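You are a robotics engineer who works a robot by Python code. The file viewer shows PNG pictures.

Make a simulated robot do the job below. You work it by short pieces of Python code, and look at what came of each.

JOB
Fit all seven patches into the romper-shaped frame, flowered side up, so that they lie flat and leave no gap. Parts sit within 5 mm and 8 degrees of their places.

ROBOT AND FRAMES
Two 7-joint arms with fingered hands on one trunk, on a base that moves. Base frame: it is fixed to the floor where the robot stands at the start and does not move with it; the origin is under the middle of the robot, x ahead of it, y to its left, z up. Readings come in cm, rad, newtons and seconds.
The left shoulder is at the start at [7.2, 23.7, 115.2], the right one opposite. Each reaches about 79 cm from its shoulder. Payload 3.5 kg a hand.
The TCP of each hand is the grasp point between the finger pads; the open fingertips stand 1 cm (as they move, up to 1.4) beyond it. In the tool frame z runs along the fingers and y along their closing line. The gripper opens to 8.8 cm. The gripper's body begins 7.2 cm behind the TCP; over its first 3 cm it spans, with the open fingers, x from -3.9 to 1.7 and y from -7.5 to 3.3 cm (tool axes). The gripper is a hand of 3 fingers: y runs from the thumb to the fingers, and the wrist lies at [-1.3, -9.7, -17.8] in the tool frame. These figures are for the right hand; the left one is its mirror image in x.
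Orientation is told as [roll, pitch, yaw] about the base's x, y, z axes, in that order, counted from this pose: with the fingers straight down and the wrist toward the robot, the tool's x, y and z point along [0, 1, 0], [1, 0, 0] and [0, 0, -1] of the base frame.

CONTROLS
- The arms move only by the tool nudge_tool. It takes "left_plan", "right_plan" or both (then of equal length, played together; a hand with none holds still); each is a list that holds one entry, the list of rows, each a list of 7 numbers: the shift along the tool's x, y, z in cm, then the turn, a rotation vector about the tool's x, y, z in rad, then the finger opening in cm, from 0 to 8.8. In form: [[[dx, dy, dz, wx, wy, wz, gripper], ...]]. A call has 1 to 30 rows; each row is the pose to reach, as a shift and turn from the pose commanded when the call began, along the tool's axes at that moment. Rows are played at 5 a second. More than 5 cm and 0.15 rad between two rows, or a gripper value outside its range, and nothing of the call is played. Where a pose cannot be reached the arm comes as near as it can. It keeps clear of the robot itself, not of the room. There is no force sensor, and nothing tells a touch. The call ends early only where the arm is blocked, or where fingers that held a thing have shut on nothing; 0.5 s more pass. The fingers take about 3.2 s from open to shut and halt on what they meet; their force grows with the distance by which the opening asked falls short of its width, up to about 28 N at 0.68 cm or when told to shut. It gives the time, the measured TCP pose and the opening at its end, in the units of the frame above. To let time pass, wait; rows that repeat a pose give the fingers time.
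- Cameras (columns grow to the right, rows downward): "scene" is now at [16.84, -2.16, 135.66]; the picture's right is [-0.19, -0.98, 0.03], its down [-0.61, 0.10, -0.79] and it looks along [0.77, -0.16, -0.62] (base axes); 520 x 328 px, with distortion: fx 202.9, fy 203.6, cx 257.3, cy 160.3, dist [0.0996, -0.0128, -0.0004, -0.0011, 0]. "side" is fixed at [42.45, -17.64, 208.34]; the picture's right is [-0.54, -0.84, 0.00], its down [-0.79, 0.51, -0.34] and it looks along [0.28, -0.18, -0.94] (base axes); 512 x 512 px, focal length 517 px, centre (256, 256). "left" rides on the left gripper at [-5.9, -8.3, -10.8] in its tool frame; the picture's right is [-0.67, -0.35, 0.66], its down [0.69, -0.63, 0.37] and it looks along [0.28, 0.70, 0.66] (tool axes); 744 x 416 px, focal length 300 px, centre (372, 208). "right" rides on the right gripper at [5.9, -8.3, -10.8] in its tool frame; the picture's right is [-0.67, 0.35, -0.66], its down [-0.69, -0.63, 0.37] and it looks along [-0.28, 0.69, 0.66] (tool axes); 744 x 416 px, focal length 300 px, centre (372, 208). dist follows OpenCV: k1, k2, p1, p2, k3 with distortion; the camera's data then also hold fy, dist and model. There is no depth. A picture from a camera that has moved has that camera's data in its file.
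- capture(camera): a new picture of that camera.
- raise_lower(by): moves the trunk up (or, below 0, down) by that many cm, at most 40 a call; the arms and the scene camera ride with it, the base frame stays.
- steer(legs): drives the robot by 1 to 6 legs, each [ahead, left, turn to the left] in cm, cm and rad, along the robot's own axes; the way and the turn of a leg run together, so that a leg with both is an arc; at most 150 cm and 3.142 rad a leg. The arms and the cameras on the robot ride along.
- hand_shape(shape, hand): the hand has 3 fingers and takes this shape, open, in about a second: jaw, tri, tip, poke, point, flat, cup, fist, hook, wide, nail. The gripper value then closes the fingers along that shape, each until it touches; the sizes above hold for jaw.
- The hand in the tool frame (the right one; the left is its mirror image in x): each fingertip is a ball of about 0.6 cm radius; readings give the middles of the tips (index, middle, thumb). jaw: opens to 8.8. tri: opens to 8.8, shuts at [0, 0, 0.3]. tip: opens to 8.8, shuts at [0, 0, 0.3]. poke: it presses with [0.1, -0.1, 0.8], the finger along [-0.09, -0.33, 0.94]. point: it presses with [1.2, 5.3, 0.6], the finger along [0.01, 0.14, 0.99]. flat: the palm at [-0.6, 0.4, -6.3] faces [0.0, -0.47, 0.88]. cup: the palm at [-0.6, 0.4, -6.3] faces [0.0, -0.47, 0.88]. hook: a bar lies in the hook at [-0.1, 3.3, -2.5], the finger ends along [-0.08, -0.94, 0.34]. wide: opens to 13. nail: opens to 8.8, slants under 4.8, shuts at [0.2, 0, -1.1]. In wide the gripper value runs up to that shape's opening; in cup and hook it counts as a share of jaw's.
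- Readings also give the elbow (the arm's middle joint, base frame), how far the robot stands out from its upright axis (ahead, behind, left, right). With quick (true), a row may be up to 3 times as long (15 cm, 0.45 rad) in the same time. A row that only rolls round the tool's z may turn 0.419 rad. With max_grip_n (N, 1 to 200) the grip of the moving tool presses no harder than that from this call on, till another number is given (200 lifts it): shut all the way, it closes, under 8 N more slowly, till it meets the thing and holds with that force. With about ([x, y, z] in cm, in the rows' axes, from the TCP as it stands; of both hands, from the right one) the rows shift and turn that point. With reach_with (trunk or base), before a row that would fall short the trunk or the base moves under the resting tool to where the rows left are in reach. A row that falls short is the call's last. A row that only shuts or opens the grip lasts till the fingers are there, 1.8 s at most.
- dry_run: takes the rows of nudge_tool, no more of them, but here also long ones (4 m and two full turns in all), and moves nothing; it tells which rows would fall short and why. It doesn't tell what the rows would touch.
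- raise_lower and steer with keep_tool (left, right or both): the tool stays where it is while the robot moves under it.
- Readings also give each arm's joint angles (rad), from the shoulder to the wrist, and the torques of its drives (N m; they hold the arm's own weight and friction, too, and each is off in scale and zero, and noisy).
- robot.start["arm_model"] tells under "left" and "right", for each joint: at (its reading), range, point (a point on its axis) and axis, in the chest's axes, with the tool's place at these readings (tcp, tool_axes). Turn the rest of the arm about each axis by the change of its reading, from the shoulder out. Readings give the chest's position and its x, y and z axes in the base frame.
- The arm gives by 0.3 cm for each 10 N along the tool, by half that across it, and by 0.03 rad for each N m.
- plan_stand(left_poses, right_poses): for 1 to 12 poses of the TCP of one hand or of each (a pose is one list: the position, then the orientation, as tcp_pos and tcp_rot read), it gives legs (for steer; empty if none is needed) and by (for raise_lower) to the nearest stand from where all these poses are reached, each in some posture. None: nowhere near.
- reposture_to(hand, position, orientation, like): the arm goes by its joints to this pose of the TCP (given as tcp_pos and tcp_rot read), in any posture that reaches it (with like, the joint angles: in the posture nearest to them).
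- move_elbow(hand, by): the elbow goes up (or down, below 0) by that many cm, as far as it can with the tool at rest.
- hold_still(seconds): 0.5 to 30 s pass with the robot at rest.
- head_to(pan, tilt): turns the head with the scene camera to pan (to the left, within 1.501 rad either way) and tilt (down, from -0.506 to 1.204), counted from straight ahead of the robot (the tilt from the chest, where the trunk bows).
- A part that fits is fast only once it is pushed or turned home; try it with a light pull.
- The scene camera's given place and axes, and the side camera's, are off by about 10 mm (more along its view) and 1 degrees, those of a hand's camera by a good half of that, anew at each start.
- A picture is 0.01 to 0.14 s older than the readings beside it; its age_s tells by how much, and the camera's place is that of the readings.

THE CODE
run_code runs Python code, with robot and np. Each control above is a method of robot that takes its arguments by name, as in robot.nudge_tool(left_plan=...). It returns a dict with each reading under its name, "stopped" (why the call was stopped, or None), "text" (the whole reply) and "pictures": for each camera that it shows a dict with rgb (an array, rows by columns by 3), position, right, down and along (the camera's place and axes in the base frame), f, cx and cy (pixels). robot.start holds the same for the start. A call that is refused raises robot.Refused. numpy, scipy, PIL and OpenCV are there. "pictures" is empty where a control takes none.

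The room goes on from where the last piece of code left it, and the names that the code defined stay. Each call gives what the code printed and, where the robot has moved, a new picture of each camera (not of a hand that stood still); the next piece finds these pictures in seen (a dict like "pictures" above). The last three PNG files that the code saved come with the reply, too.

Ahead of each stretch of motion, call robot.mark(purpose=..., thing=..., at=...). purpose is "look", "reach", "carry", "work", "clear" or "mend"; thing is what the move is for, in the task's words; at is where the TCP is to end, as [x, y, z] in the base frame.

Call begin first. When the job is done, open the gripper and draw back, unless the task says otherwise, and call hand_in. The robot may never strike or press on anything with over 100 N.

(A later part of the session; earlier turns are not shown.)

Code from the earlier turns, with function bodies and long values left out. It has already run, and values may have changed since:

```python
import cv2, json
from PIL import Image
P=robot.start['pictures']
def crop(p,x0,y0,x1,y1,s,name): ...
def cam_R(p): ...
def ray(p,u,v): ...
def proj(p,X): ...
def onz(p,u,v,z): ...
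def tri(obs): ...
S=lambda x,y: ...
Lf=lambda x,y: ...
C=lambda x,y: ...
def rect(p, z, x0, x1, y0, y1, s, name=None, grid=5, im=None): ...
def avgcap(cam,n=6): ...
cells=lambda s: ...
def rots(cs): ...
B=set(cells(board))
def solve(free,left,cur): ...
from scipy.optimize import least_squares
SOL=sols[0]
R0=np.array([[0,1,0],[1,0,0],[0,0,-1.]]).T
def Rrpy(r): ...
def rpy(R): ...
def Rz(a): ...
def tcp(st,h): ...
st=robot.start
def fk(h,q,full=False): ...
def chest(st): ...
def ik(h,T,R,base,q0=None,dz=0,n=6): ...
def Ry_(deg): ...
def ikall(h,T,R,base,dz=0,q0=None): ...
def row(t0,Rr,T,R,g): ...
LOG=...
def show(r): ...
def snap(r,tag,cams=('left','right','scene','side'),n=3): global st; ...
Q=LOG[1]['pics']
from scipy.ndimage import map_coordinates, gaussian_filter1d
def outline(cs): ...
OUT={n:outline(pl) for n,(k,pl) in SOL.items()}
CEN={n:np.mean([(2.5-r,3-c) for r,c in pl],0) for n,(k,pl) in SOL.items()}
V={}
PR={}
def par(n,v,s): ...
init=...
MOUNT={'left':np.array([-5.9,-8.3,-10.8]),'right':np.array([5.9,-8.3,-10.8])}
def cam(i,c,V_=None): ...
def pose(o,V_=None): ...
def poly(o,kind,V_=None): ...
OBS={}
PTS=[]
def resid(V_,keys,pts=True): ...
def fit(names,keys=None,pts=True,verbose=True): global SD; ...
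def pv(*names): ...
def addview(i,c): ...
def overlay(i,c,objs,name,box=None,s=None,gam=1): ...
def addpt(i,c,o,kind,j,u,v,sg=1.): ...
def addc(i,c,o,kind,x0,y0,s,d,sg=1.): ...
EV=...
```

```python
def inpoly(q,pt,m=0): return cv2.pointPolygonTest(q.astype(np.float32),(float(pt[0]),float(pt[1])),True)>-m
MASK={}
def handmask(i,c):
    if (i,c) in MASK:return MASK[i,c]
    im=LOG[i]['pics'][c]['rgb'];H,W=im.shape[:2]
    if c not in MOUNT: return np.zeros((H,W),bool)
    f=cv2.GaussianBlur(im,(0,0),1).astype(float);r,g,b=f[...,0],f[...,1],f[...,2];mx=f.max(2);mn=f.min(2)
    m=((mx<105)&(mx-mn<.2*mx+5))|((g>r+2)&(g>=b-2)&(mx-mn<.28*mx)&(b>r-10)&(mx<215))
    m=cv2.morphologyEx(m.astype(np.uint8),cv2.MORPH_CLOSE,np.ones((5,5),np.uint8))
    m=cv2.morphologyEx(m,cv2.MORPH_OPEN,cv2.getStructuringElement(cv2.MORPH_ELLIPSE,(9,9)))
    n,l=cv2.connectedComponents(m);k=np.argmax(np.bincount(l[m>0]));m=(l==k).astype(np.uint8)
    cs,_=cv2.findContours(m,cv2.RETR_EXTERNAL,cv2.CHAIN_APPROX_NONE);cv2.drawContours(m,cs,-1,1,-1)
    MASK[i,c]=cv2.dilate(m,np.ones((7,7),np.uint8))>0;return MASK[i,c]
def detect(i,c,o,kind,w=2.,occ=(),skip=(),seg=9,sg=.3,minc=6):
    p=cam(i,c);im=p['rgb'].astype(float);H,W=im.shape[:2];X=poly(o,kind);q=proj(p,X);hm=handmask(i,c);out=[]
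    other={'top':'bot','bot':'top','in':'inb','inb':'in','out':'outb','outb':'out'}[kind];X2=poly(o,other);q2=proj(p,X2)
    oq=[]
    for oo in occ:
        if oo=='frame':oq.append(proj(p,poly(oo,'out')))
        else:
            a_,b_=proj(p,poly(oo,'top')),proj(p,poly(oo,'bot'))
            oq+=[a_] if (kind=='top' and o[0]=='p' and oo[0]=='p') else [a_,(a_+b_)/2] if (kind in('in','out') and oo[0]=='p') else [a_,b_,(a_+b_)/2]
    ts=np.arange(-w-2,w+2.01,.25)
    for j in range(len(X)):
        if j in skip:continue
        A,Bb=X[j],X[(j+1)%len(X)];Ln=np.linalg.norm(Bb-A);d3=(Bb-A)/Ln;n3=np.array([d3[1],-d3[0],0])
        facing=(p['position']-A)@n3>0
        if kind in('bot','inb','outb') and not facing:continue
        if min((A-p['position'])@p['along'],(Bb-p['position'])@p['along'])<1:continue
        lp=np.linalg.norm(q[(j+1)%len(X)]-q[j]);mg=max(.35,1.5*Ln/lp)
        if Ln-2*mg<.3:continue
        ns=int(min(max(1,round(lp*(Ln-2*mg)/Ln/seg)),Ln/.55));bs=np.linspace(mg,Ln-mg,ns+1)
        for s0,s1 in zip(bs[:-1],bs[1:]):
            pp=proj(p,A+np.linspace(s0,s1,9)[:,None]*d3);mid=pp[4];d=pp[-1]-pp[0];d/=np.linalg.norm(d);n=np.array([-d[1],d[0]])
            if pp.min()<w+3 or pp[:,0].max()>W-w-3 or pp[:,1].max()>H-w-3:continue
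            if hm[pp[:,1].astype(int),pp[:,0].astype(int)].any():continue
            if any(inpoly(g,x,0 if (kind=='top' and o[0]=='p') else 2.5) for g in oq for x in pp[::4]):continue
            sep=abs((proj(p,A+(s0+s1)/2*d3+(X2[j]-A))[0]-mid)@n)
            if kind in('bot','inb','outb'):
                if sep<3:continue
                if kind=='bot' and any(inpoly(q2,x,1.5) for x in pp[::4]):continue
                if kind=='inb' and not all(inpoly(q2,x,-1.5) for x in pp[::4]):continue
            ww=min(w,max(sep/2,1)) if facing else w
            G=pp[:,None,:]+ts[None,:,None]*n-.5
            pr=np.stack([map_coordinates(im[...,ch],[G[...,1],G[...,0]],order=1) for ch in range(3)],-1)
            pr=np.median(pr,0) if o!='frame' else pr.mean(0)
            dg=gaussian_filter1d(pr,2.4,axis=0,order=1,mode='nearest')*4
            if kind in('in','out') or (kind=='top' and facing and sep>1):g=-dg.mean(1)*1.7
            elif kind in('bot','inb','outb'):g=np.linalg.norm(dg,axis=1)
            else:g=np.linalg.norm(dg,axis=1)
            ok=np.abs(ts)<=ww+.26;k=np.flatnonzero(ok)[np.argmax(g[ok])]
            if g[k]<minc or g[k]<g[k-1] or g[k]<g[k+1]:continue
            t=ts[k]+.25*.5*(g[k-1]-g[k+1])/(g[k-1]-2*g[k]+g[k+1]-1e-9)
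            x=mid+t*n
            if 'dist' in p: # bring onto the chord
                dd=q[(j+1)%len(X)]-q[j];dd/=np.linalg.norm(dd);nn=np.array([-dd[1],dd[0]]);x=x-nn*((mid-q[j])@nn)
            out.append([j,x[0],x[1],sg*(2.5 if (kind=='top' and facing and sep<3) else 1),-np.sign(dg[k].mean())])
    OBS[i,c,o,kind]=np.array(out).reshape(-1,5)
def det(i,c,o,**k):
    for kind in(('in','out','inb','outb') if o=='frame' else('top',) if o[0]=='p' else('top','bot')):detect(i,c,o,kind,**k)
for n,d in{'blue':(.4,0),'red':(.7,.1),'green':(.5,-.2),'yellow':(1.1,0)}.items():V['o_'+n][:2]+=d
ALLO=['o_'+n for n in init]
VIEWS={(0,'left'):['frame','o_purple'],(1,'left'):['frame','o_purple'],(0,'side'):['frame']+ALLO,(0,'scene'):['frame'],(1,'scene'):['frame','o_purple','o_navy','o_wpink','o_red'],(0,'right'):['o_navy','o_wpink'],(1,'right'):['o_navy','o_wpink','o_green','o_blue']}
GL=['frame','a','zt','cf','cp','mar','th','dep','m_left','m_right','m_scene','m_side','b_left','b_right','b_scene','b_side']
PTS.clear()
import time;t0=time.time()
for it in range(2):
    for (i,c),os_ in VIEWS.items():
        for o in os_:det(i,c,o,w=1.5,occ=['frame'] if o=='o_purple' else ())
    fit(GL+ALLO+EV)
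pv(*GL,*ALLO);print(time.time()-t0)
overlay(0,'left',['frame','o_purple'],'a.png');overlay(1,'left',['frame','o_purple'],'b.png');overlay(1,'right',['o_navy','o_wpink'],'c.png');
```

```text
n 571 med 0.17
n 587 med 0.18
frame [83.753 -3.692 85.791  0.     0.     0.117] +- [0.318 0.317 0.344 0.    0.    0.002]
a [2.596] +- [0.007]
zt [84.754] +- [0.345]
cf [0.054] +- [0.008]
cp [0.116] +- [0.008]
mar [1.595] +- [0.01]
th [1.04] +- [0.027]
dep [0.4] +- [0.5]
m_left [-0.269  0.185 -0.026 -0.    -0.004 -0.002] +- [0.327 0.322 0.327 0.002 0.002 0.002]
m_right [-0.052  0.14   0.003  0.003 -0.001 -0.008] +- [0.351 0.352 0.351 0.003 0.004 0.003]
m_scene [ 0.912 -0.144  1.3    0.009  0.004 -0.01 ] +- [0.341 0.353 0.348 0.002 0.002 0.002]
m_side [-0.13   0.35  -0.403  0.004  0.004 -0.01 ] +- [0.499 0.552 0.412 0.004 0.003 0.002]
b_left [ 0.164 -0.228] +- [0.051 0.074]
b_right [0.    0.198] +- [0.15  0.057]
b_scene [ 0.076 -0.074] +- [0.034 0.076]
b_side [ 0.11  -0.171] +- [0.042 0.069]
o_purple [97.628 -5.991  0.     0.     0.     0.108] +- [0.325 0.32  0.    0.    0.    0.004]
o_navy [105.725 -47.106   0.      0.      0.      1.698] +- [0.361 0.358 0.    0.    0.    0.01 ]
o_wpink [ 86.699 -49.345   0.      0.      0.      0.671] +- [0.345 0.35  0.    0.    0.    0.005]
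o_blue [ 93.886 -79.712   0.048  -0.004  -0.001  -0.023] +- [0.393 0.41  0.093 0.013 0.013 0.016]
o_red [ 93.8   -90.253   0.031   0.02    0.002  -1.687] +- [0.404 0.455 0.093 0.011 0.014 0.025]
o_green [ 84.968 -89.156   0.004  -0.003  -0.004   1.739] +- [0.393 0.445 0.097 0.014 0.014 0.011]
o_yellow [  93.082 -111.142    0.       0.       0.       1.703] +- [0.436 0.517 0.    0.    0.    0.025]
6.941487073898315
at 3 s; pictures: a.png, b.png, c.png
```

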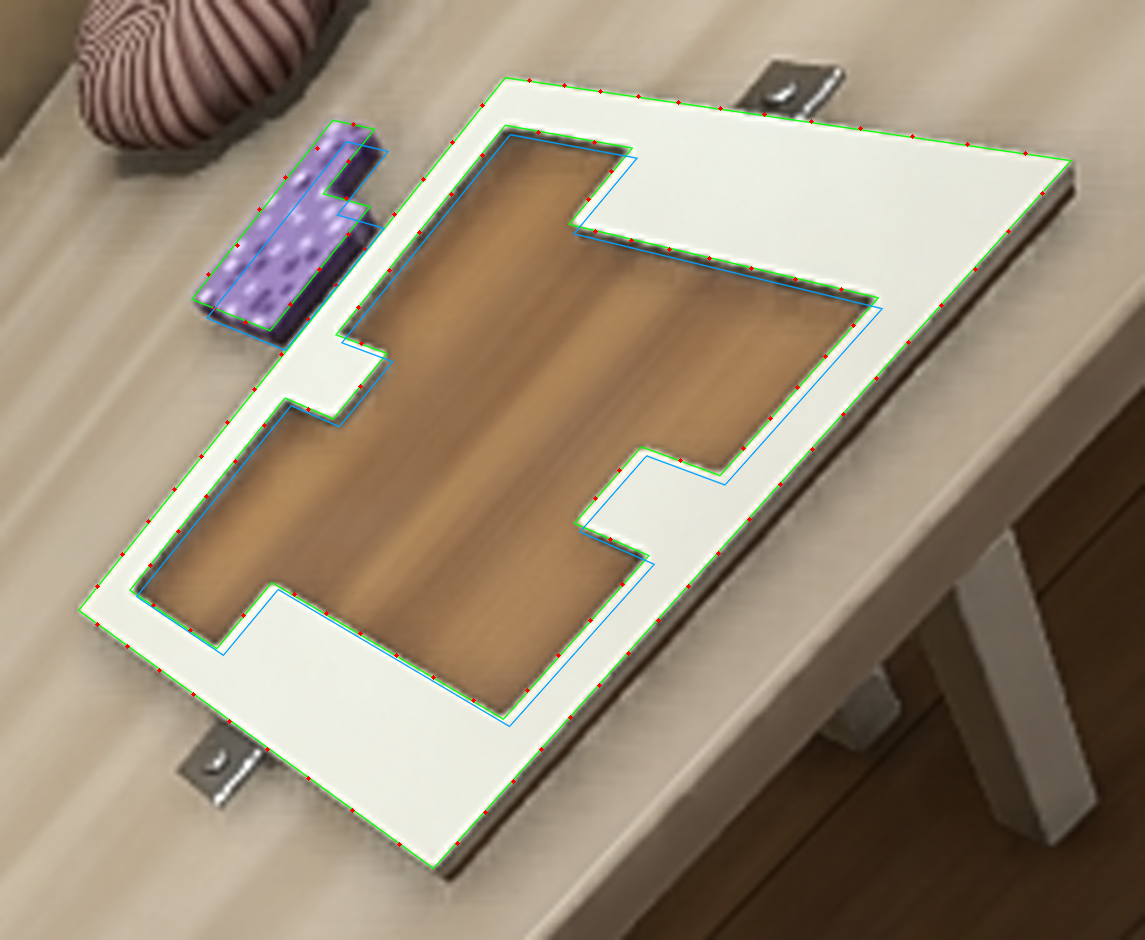

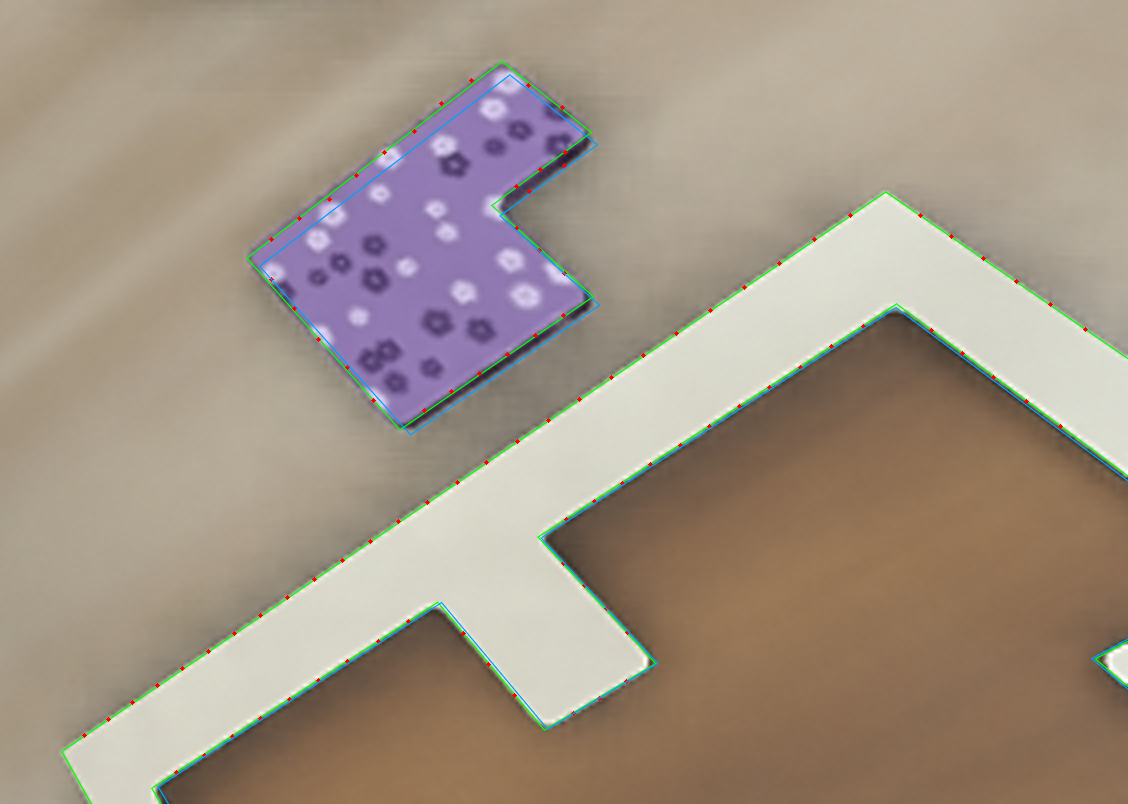

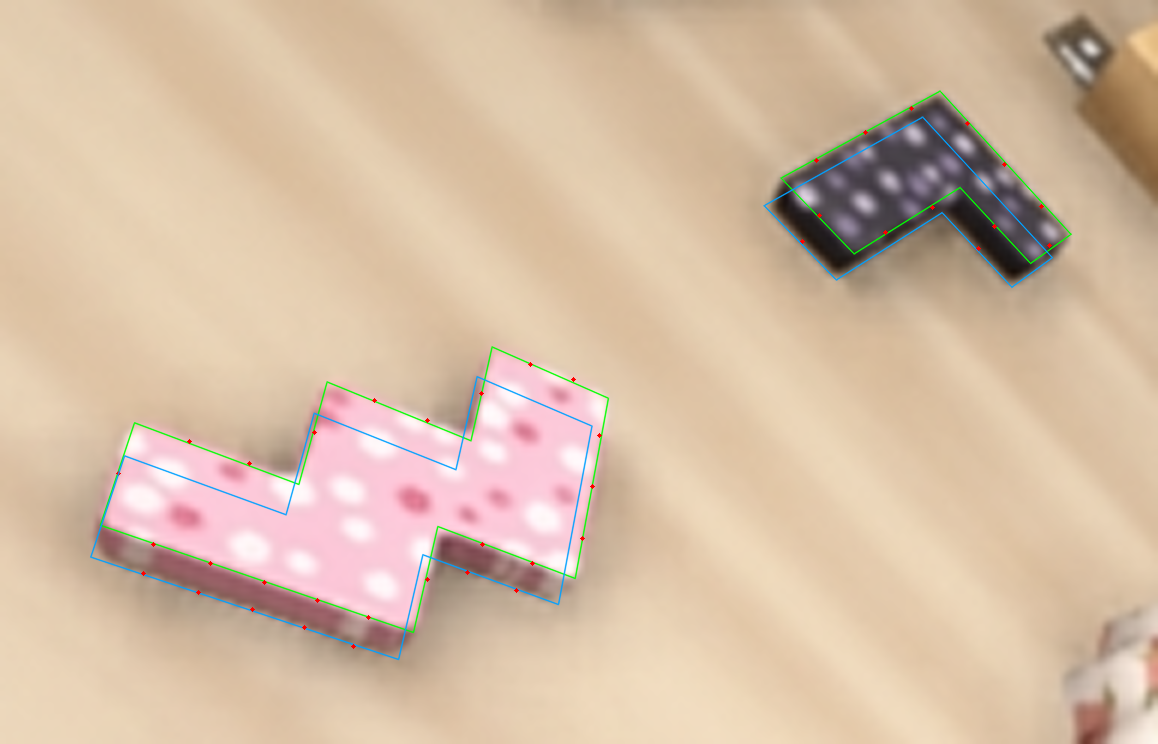

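```python
TH=0.116
def toolpose(i,h,V_=None):
    V_=V_ or V;t,R=tcp(LOG[i]['st'],h);p=LOG[i]['pics'][h];e=V_.get('e_%d_%s'%(i,h),np.zeros(6))
    pos=(np.array(p['position'])+t+R@MOUNT[h])/2+e[:3];R=cv2.Rodrigues(e[3:].copy())[0]@R
    return pos-R@MOUNT[h],R
def addtip(i,h,j,u,v,sg=1.5):
    def f(W):
        t,R=toolpose(i,h,W);return (proj(cam(i,h,W),t+R@np.array(LOG[i]['st'][h+'_fingertips'][j]))[0]-[u,v])/sg
    PTS.append(f)
PTS.clear()
addtip(0,'left',0,364.5,190);addtip(0,'left',1,349.7,205.7);addtip(0,'right',0,388.8,193.3);addtip(0,'right',1,403.3,209.5)
fit(GL+ALLO+EV);pv('frame','zt','m_left','m_right','o_purple');print([f(V) for f in PTS])
CMD={}
def sync(i=-1):
    i=i%len(LOG)
    for h in('left','right'):
        t,R=toolpose(i,h);CMD[h]=[t,rpy(R)[2],CMD[h][2] if h in CMD else 8.8]
sync();print(CMD)
def path(h,wps,rad=3.):
    # wps: list of (pos,yaw,grip); returns dense (pos,yaw,grip) with rounded corners
    K=[np.r_[CMD[h][0],CMD[h][1],CMD[h][2]]]
    for p_,y_,g_ in wps:K.append(np.r_[p_,K[-1][3] if y_ is None else y_,K[-1][4] if g_ is None else g_])
    D=[K[0]]
    for a,b,c in zip(K,K[1:],K[2:]):
        la,lc=np.linalg.norm((b-a)[:3])+1e-6,np.linalg.norm((c-b)[:3])+1e-6
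        p0=b+(a-b)*min(.5,rad/la);p2=b+(c-b)*min(.5,rad/lc)
        for s in np.linspace(0,1,10):D.append((1-s)**2*p0+2*s*(1-s)*b+s*s*p2)
    D.append(K[-1]);return np.array(D)
def plan(moves,v=3.5,w=.14,rad=3.,nmin=2):
    Ds={h:path(h,m,rad) for h,m in moves.items()};Ts={}
    for h,D in Ds.items():
        d=np.diff(D,axis=0);Ts[h]=np.r_[0,np.cumsum(np.maximum.reduce([np.linalg.norm(d[:,:3],axis=1)/v,np.abs(d[:,3])/w,np.abs(d[:,4])/.6])+1e-6)]
    n=max(nmin,int(np.ceil(max(T[-1] for T in Ts.values())/.75)));assert n<=30,n
    s=np.arange(1,n+1)/n;s=np.where(s<.25,s*s/.5,np.where(s>.75,.75-(1-s)**2/.5,s-.125))/.75
    out={};end={}
    for h,D in Ds.items():
        Z=np.stack([np.interp(s*Ts[h][-1],Ts[h],D[:,k]) for k in range(5)],1);Rr=Rz(CMD[h][1])@R0
        out[h+'_plan']=[[[float(x) for x in np.r_[Rr.T@(z[:3]-CMD[h][0]),0,0,-(z[3]-CMD[h][1]),np.clip(z[4],0,8.8)]] for z in Z]];end[h]=[Z[-1][:3],Z[-1][3],Z[-1][4]]
    return out,end
def brief(r,hs=('left','right')):
    print('stopped',r['stopped'],'clock',r['clock'],'base',r['robot x, y, heading'],'chest',r['chest position'])
    for h in hs:print(h,r[h+'_tcp_pos'],r[h+'_tcp_rot'],'w',r[h+'_width'],'tips',r[h+'_fingertips'],'elbow',r[h+'_elbow'],'q',r[h+'_joint angles'],'tq',r[h+'_joint torques'],'cmd',CMD[h][0],round(CMD[h][1],3))
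    ex=[k for k in r if k not in robot.start]
    if ex:print({k:r[k] for k in ex})
def go(moves,dry=False,grip=None,**k):
    pl,end=plan(moves,**k);d=robot.dry_run(**pl)
    if dry or 'every row is in reach' not in d['text']:
        print(len(list(pl.values())[0][0]),'rows:',d['text'])
        if not dry:raise RuntimeError('not in reach')
        return
    r=robot.nudge_tool(**pl,**({'max_grip_n':grip} if grip else {}));CMD.update(end);brief(r,moves)
    global st;st=r
    if r['stopped']:raise RuntimeError(r['stopped'])
    return r
def grasp(o,uv,deg):
    n=o.split('_')[1];t,R=pose(o);return (t+R@np.r_[np.array(uv)-CEN[n]*V['a'][0],0])[:2],V[o][5]+np.radians(deg)
g,y=grasp('o_purple',(3.7,6.5),-90);print(g,y)
mv={'left':[([*g,96],y,6.6),([*g,90],y,6.6)],'right':[([78,-30,101],TH+np.pi/2,4.0)]}
go(mv,dry=True)
print('pen top',tri([(cam(0,'side'),421,80),(cam(1,'right'),532,351)]))
print('pin top',tri([(cam(0,'side'),193.7,252.5),(cam(1,'scene'),280,233)]))
```

```text
n 595 med 0.18
frame [83.412 -3.526 85.931  0.     0.     0.116] +- [0.207 0.1   0.196 0.    0.    0.002]
zt [84.892] +- [0.198]
m_left [-0.412  0.508 -0.339  0.    -0.004 -0.002] +- [0.078 0.074 0.251 0.002 0.002 0.002]
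m_right [ 0.013  0.319 -0.4    0.004 -0.003 -0.007] +- [0.101 0.078 0.27  0.002 0.003 0.003]
o_purple [97.309 -5.834  0.     0.     0.     0.108] +- [0.225 0.104 0.    0.    0.    0.004]
[array([-0.758,  0.311]), array([0.308, 0.241]), array([-0.181, -0.126]), array([0.596, 0.535])]
{'left': [array([ 96.276,  -0.729, 108.171]), np.float64(0.09969166888863769), 8.8], 'right': [array([ 72.824, -67.473, 107.898]), np.float64(0.09908769364176662), 8.8]}
[95.474 -5.248] -1.4632265714355492
17 rows: every row is in reach
left fingertips at the last pose, as now bent (base frame): [[95.3, -10.0, 89.9], [96.7, -10.0, 89.8], [94.7, -0.1, 90.1]]
right fingertips at the last pose, as now bent (base frame): [[76.7, -25.0, 101.0], [78.1, -24.7, 100.9], [78.3, -34.7, 101.1]]
pen top (array([  93.643, -102.573,   97.231]), [np.float64(0.01296755187155949), np.float64(0.012967551871521455)])
pin top (array([ 85.443, -28.175,  92.938]), [np.float64(0.10220164461702948), np.float64(0.10220164461702158)])
at 3 s; pictures: scene, side
```

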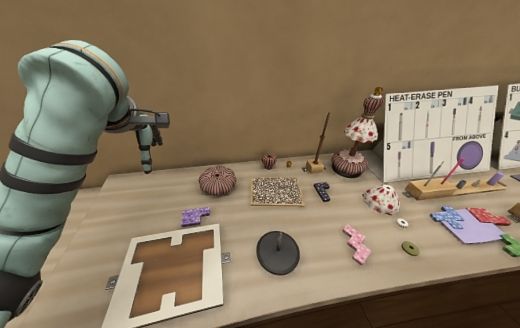

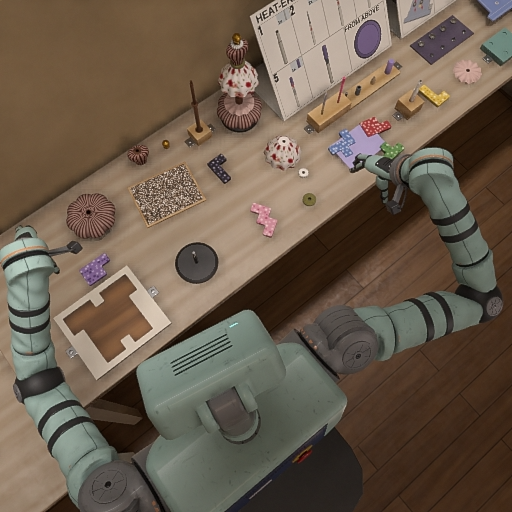

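```python
mv={'left':[([*g,95],y,6.6),([*g,89],y,6.6)],'right':[([78,-30,101],TH+np.pi/2,4.0)]}
robot.mark(purpose='reach',thing='purple patch',at=[float(g[0]),float(g[1]),86.0])
r=go(mv);snap(r,'pre purple')
```

```text
stopped None clock 7.7 base [40.67, -17.74, 0.102] chest [42.59, -17.33, 114.36]
left [95.26, -5.2, 89.16] [0.0, 0.005, -1.459] w 6.46 tips [[-0.49, 3.85, 0.3], [0.93, 3.84, 0.25], [-0.05, -3.97, 0.11]] elbow [69.1, 10.69, 96.26] q [0.976, 0.218, -0.124, 1.302, 1.728, -2.168, -0.225] tq [16.16, 2.17, 1.64, 2.98, 0.4, 0.2, 0.17] cmd [95.474 -5.248 89.   ] -1.463
right [77.58, -29.78, 101.22] [0.003, 0.001, 1.689] w 3.99 tips [[0.54, 2.48, 0.27], [-0.91, 2.57, 0.25], [0.04, -2.76, 0.2]] elbow [68.6, -64.41, 111.23] q [0.941, 1.271, -0.506, 2.276, 2.33, -1.499, 0.002] tq [9.55, 7.01, 4.13, -0.14, 0.22, 0.15, 0.0] cmd [ 78. -30. 101.] 1.687
{"left joints allow a turn about the tool's z of": [1.047, -2.094], "right joints allow a turn about the tool's z of": [0.698, -0.873]}
LOG 2 pre purple
at 8 s; pictures: scene, right, left, side
```

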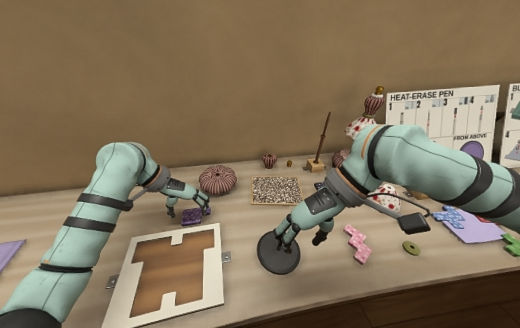

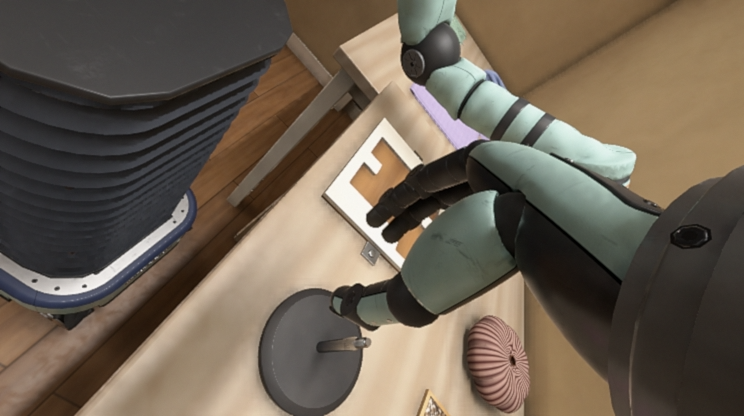

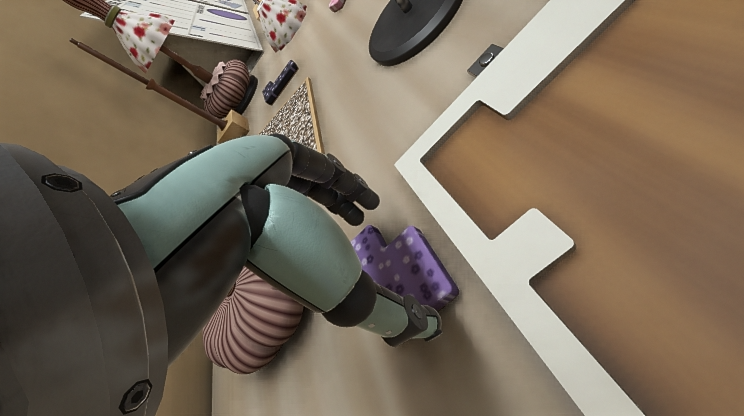

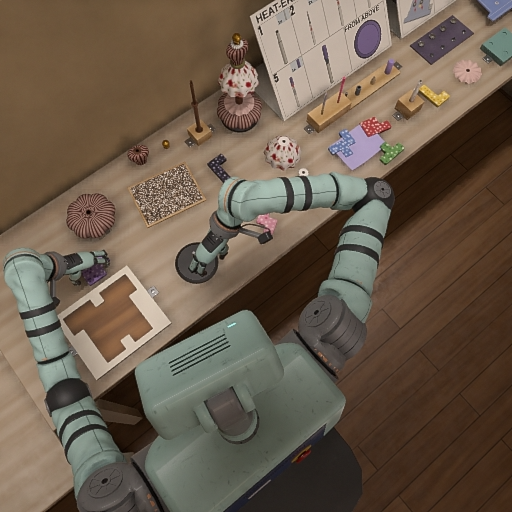

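```python
def newview(i,c,objs,occ={},ws=(7,4,2),extra=[],**k):
    global EV
    e=addview(i,c);EV+=[x for x in e if x not in EV];VIEWS[i,c]=objs
    for w in ws:
        for o in objs:det(i,c,o,w=w,occ=occ.get(o,()),sg=.3 if w<=2 else w/3,**k)
        fit(e+extra,[k_ for k_ in OBS if k_[:2]==(i,c)],pts=False)
    if e:print(e,V[e[0]])
def tipview(i,h,s=6):
    p=cam(i,h);t,R=toolpose(i,h);tips=np.array(LOG[i]['st'][h+'_fingertips'])@R.T+t;q=proj(p,tips)
    x0,y0=(q.min(0)-35).astype(int);x1,y1=(q.max(0)+35).astype(int)
    im=cv2.resize(p['rgb'][y0:y1,x0:x1],None,fx=s,fy=s,interpolation=cv2.INTER_CUBIC);im=(255*(im/255.)**.6).astype(np.uint8)
    for qq,T in zip(q,tips):
        cv2.circle(im,(int((qq[0]-x0)*s),int((qq[1]-y0)*s)),int(s*0.6*p['f']/((T-p['position'])@p['along'])),(255,0,0),1)
    print('origin',x0,y0,(q-[x0,y0])*s);return im
newview(2,'left',['frame','o_purple']);newview(2,'right',['frame']);newview(2,'scene',['frame'],ws=(2,))
overlay(2,'left',['frame','o_purple'],'a.png',box=(330,0,744,416),s=3)
Image.fromarray(tipview(2,'left')).save('b.png');Image.fromarray(tipview(2,'right')).save('c.png')
```

```text
n 105 med 0.36
n 145 med 0.35
n 145 med 0.42
['e_2_left'] [ 0.152  0.215  0.042  0.003  0.001 -0.   ]
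n 41 med 0.15
n 43 med 0.22
n 52 med 0.7
['e_2_right'] [ 0.146 -0.091 -0.029  0.    -0.003 -0.002]
n 73 med 0.12
['e_2_scene'] [ 0.005  0.004 -0.029 -0.    -0.     0.   ]
origin 319 166 [[308.476 213.309]
 [210.779 309.749]
 [638.216 955.416]]
origin 306 185 [[409.23  210.56 ]
 [514.773 306.677]
 [211.48  720.739]]
at 8 s; pictures: a.png, b.png, c.png
```

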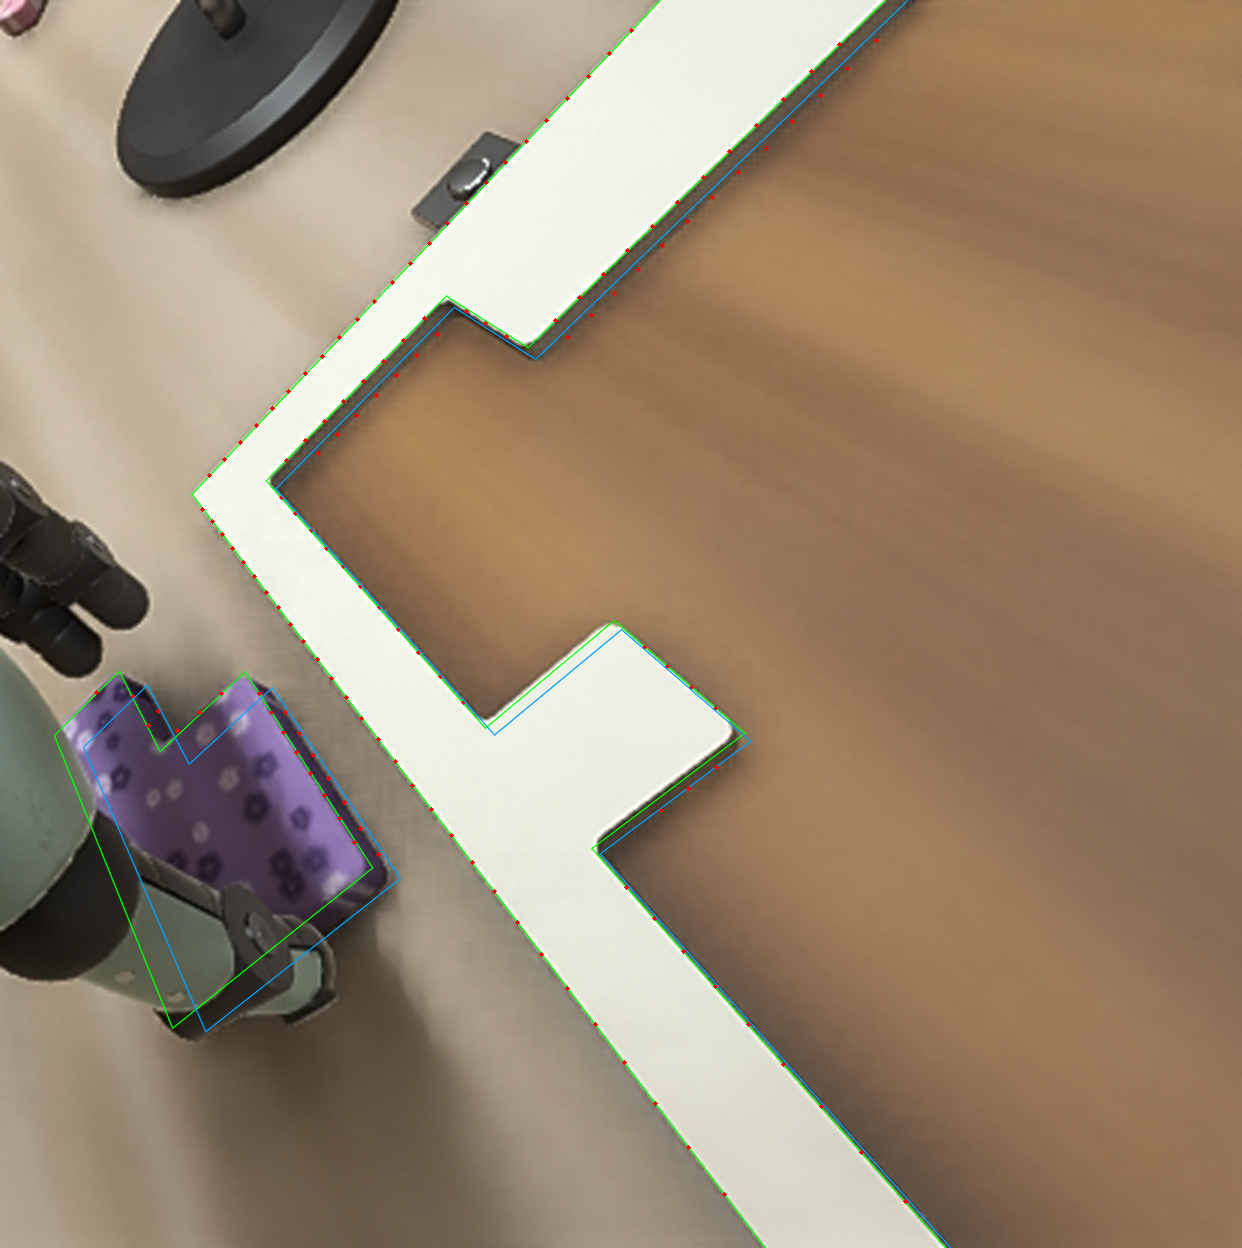

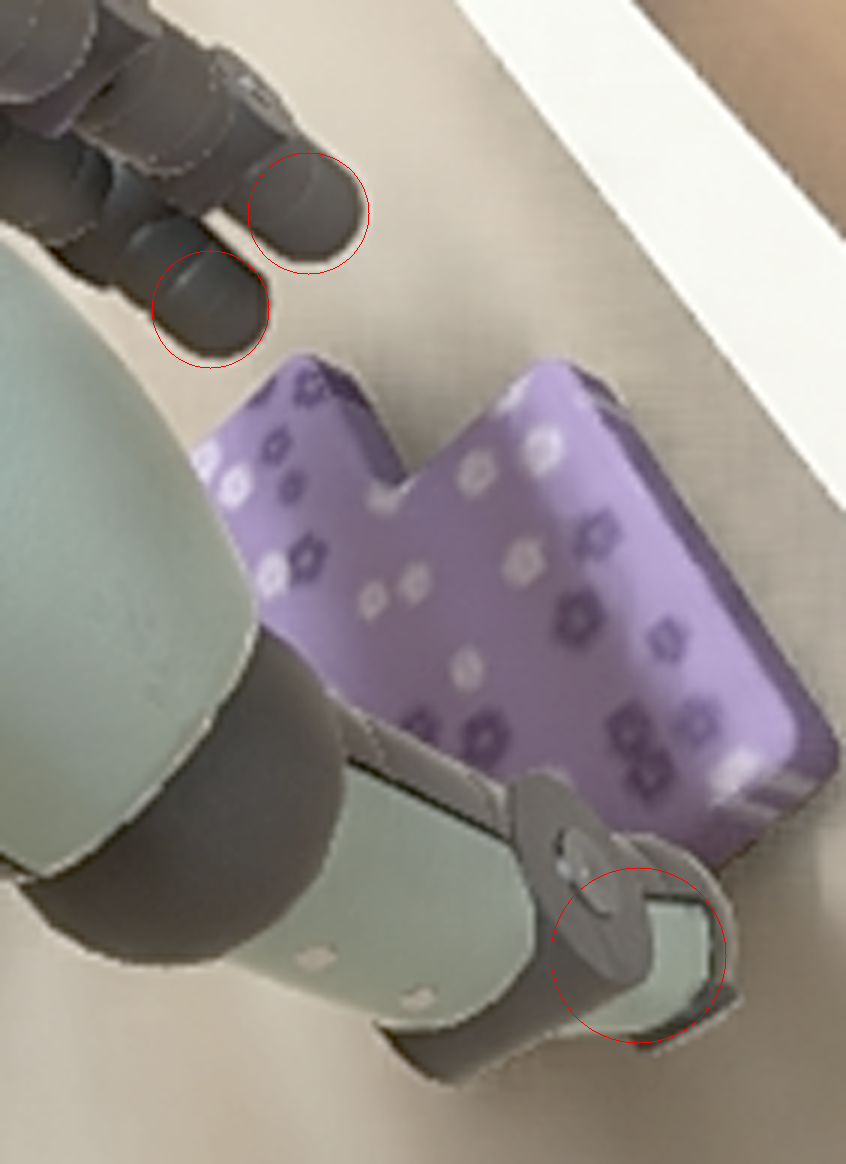

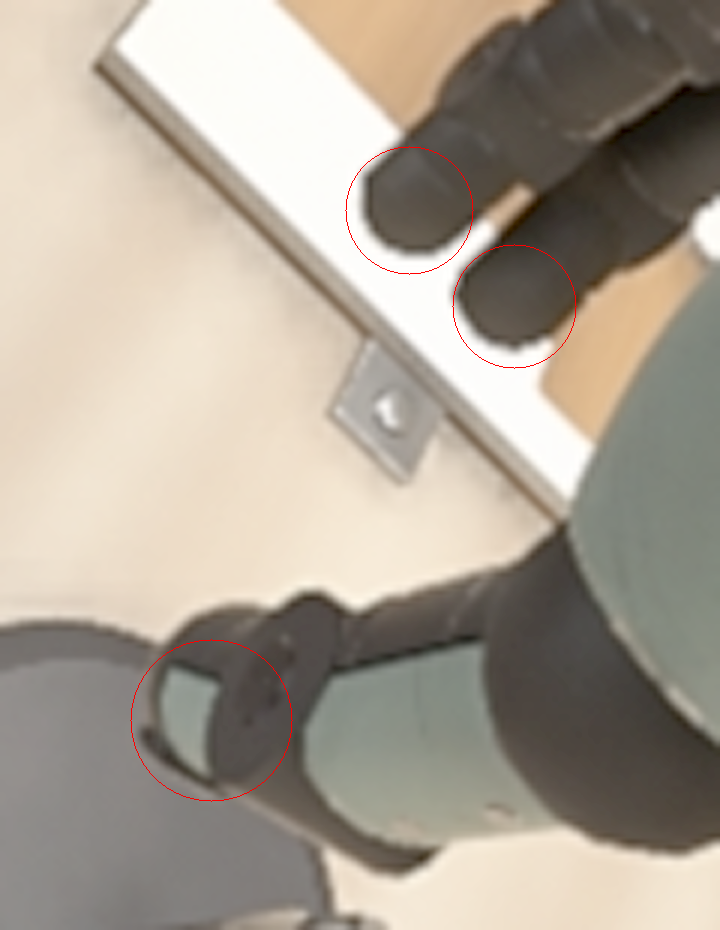

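```python
OCC={}
def newview(i,c,objs,occ={},ws=(7,4,3,2),extra=[],**k):
    global EV
    e=addview(i,c);EV+=[x for x in e if x not in EV];VIEWS[i,c]=objs;OCC[i,c]=occ
    if e:PR[e[0]][1][:]*=4
    for w in ws:
        for o in objs:det(i,c,o,w=w,occ=occ.get(o,()),sg=.3 if w<=2 else w/4,**k)
        fit(e+extra,[k_ for k_ in OBS if k_[:2]==(i,c)],pts=False,verbose=w==ws[-1])
    if e:PR[e[0]][1][:]/=4;print(e,V[e[0]])
V['dep'][0]=.6
newview(2,'left',['frame','o_purple']);newview(2,'right',['frame'])
addtip(2,'left',0,319+307/6,166+207/6);addtip(2,'left',1,319+215/6,166+303/6);addtip(2,'right',0,306+417/6,185+201/6);addtip(2,'right',1,306+513/6,185+294/6)
fit(GL+ALLO+EV)
for (i,c) in[(2,'left'),(2,'right'),(0,'left')]:
    for o in VIEWS[i,c]:det(i,c,o,w=1.5,occ=['frame'] if o=='o_purple' else ())
fit(GL+ALLO+EV);pv(*GL,'o_purple',*EV);print([f(V) for f in PTS])
overlay(2,'left',['frame','o_purple'],'a.png',box=(330,0,744,416),s=3);overlay(2,'right',['frame'],'b.png')
for h in('left','right'):
    print(toolpose(2,h)[0],rpy(toolpose(2,h)[1]),LOG[2]['pics'][h]['position']-LOG[2]['_t'+h])
```

```text
n 152 med 0.22
['e_2_left'] [ 0.174  0.319  0.072  0.001  0.003 -0.   ]
n 53 med 0.66
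['e_2_right'] [ 0.185 -0.138 -0.181  0.003 -0.004 -0.   ]
n 881 med 0.18
n 881 med 0.18
frame [83.165 -3.595 86.094  0.     0.     0.116] +- [0.061 0.051 0.077 0.    0.    0.002]
a [2.604] +- [0.004]
zt [85.084] +- [0.079]
cf [0.051] +- [0.004]
cp [0.135] +- [0.007]
mar [1.601] +- [0.006]
th [1.018] +- [0.022]
dep [0.617] +- [0.008]
m_left [-0.444  0.553 -0.685  0.001 -0.002 -0.002] +- [0.051 0.049 0.089 0.002 0.002 0.002]
m_right [-0.105  0.362 -0.691  0.003  0.001 -0.009] +- [0.065 0.058 0.101 0.002 0.002 0.002]
m_scene [ 0.912 -0.037  0.51   0.009  0.004 -0.009] +- [0.127 0.136 0.118 0.002 0.002 0.002]
m_side [ 0.176  0.394 -1.201  0.001  0.004 -0.01 ] +- [0.382 0.493 0.203 0.004 0.003 0.002]
b_left [0.136 0.103] +- [0.041 0.064]
b_right [0.224 0.2  ] +- [0.052 0.054]
b_scene [ 0.056 -0.057] +- [0.026 0.076]
b_side [ 0.098 -0.147] +- [0.04  0.069]
o_purple [97.095 -5.932  0.     0.     0.     0.1  ] +- [0.067 0.059 0.    0.    0.    0.003]
e_0_left [-0.017  0.013 -0.039  0.001  0.     0.   ] +- [0.055 0.058 0.053 0.001 0.001 0.001]
e_0_right [ 0.003  0.006 -0.008  0.     0.001  0.001] +- [0.067 0.066 0.065 0.002 0.001 0.001]
e_0_scene [ 0.011  0.004  0.006 -0.    -0.     0.   ] +- [0.09  0.09  0.092 0.002 0.001 0.001]
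e_1_left [ 0.028 -0.009  0.03   0.    -0.002 -0.   ] +- [0.058 0.061 0.048 0.002 0.002 0.001]
e_1_right [-0.003  0.015 -0.024  0.     0.001 -0.001] +- [0.063 0.064 0.062 0.002 0.001 0.001]
e_1_scene [-0.011 -0.018  0.006  0.     0.    -0.   ] +- [0.079 0.081 0.08  0.001 0.001 0.001]
e_2_left [-0.004  0.004  0.036  0.001  0.001 -0.   ] +- [0.053 0.063 0.047 0.001 0.001 0.001]
e_2_right [-0.005 -0.024  0.004  0.001 -0.     0.001] +- [0.058 0.063 0.061 0.001 0.002 0.001]
e_2_scene [ 0.001  0.004 -0.014 -0.    -0.     0.   ] +- [0.079 0.081 0.08  0.001 0.001 0.001]
[array([-0.568,  0.087]), array([ 0.641, -0.16 ]), array([ 0.104, -0.611]), array([ 0.669, -0.102]), array([0.285, 0.343]), array([-0.151,  0.199]), array([-0.331,  0.246]), array([0.475, 0.441])]
[95.236 -5.126 89.202] [-0.001  0.006 -1.459] [-0.017  0.124  0.039]
[ 77.581 -29.827 101.268] [0.003 0.    1.69 ] [ 0.019 -0.067  0.074]
at 8 s; pictures: a.png, b.png
```

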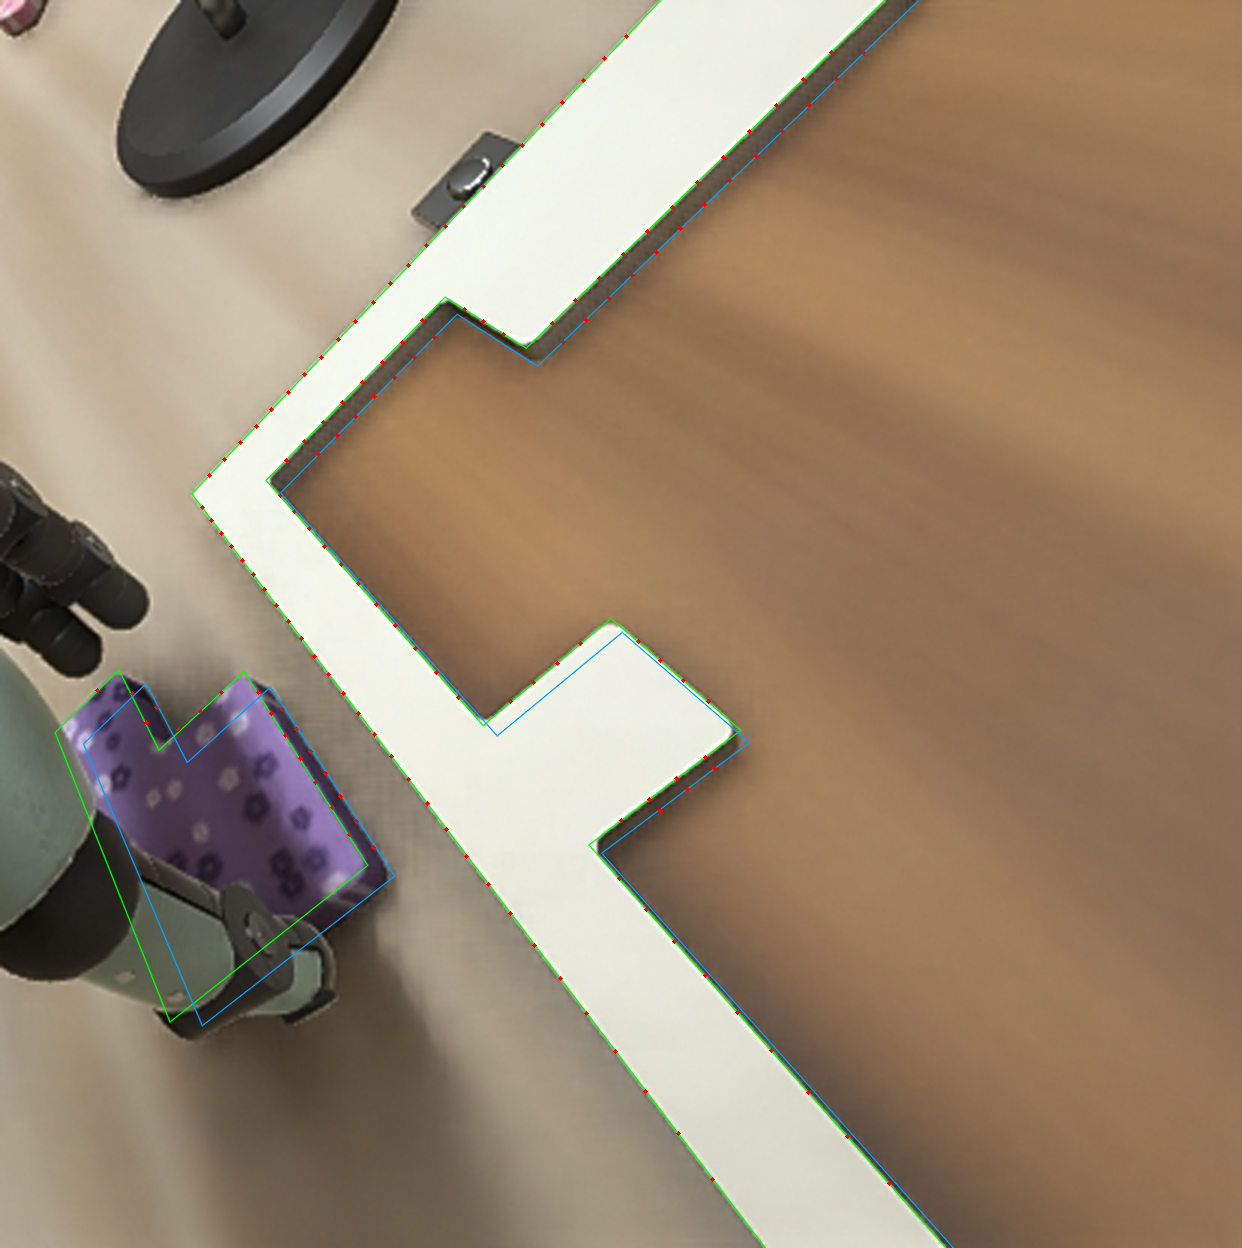

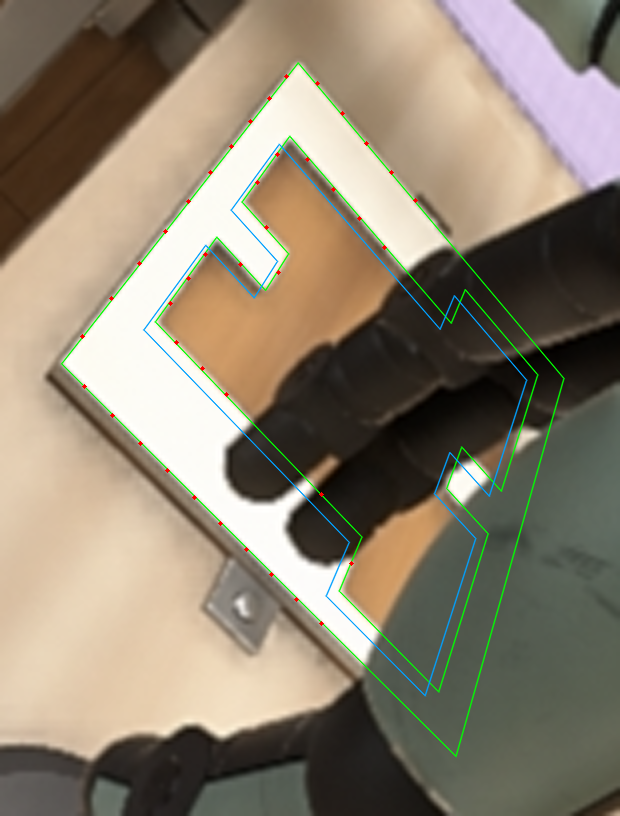

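```python
def off(h,i=-1):
    t,R=toolpose(i%len(LOG),h);return CMD[h][0]-t,CMD[h][1]-rpy(R)[2]
ZT=V['zt'][0]
g,y=grasp('o_purple',(3.7,6.45),-90);d,dy=off('left');print(g,y,d,dy)
robot.mark(purpose='reach',thing='purple patch',at=[float(g[0]),float(g[1]),86.0])
r=go({'left':[(np.r_[g,ZT+.97]+d,y+dy,None)]},v=1.2);snap(r,'at purple',('left',))
newview(3,'left',['frame','o_purple']);print(toolpose(3,'left')[0])
overlay(3,'left',['frame','o_purple'],'a.png',box=(290,150,570,400),s=4);
```

```text
[95.263 -5.392] -1.4703978149277386 [ 0.239 -0.123 -0.202] -0.004200175107217374
stopped None clock 8.8 base [40.67, -17.74, 0.102] chest [42.59, -17.43, 114.61]
left [95.28, -5.32, 86.05] [-0.006, 0.008, -1.48] w 6.46 tips [[-0.49, 3.85, 0.3], [0.93, 3.84, 0.25], [-0.05, -3.97, 0.11]] elbow [68.5, 11.22, 95.96] q [0.949, 0.23, -0.182, 1.237, 1.681, -2.044, -0.358] tq [16.02, 1.23, 1.52, 2.44, 0.31, 0.2, 0.2] cmd [95.502 -5.515 85.853] -1.475
{"left joints allow a turn about the tool's z of": [0.873, -2.094]}
LOG 3 at purple
n 136 med 0.17
['e_3_left'] [-0.031 -0.058 -0.048  0.002  0.     0.001]
[95.251 -5.303 86.004]
at 9 s; pictures: scene, left, side, a.png
```

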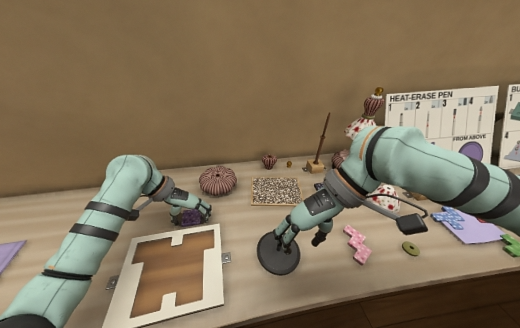

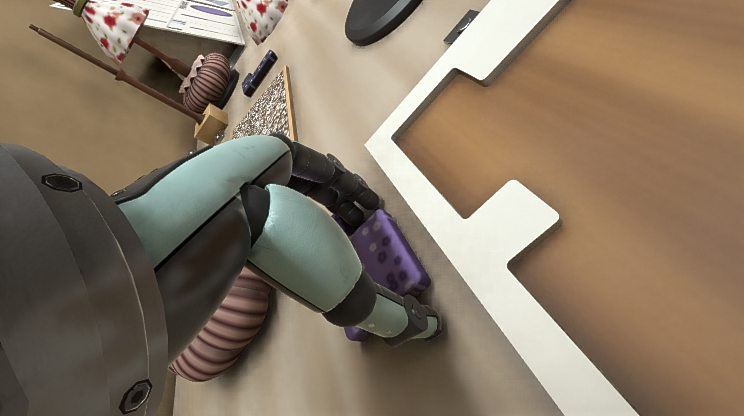

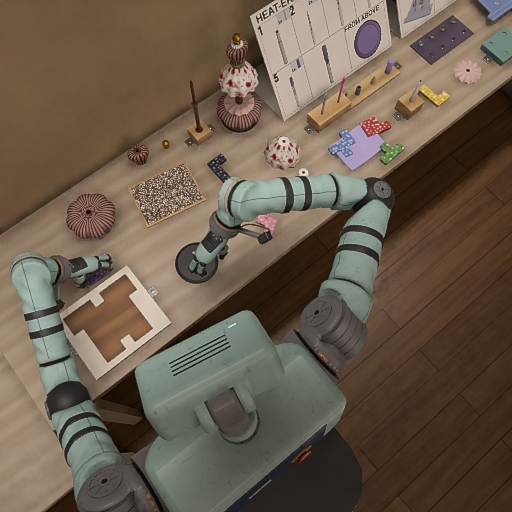

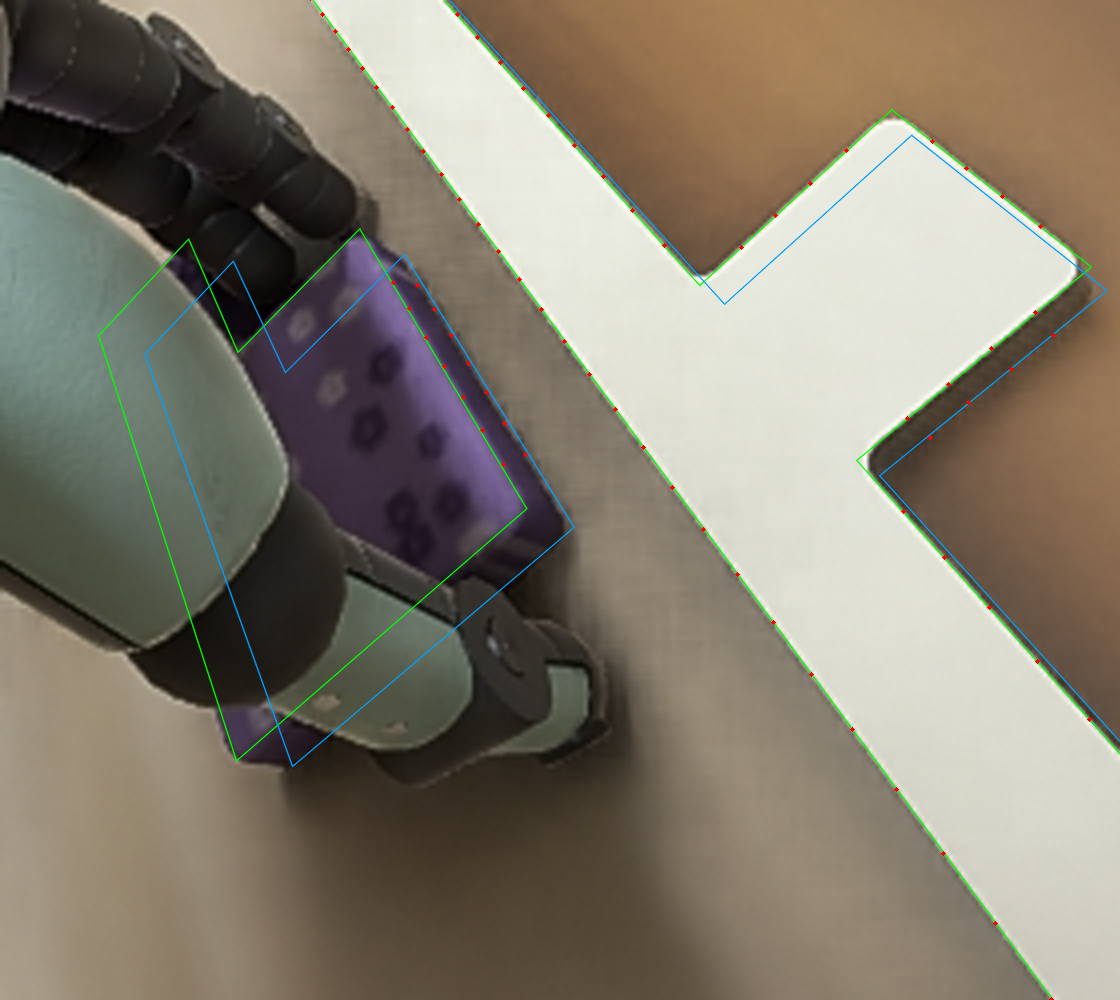

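```python
def shut(hs,f=10):
    global st
    r=robot.nudge_tool(**{h+'_plan':[[[0,0,0,0,0,0,0]]] for h in hs},max_grip_n=f)
    for h in hs:CMD[h][2]=0
    st=r;brief(r,hs);return r
r=shut(['left']);snap(r,'grip purple',('left',))
newview(4,'left',['frame']);print(toolpose(4,'left')[0])
overlay(4,'left',['frame','o_purple'],'a.png',box=(290,150,570,400),s=4,gam=.6);
```

```text
stopped None clock 10.2 base [40.67, -17.74, 0.102] chest [42.58, -17.43, 114.61]
left [95.28, -5.32, 86.09] [-0.004, 0.007, -1.477] w 4.59 tips [[-0.46, 2.83, 0.4], [0.9, 2.96, 0.28], [0.03, -3.0, 0.35]] elbow [68.5, 11.22, 95.96] q [0.949, 0.23, -0.182, 1.237, 1.679, -2.044, -0.356] tq [15.41, 1.89, 1.68, 2.24, 0.31, 0.14, 0.15] cmd [95.502 -5.515 85.853] -1.475
{"left joints allow a turn about the tool's z of": [0.873, -2.094]}
LOG 4 grip purple
n 122 med 0.14
['e_4_left'] [-0.018 -0.049 -0.049  0.001 -0.     0.001]
[95.281 -5.296 86.053]
at 10 s; pictures: scene, left, side, a.png
```

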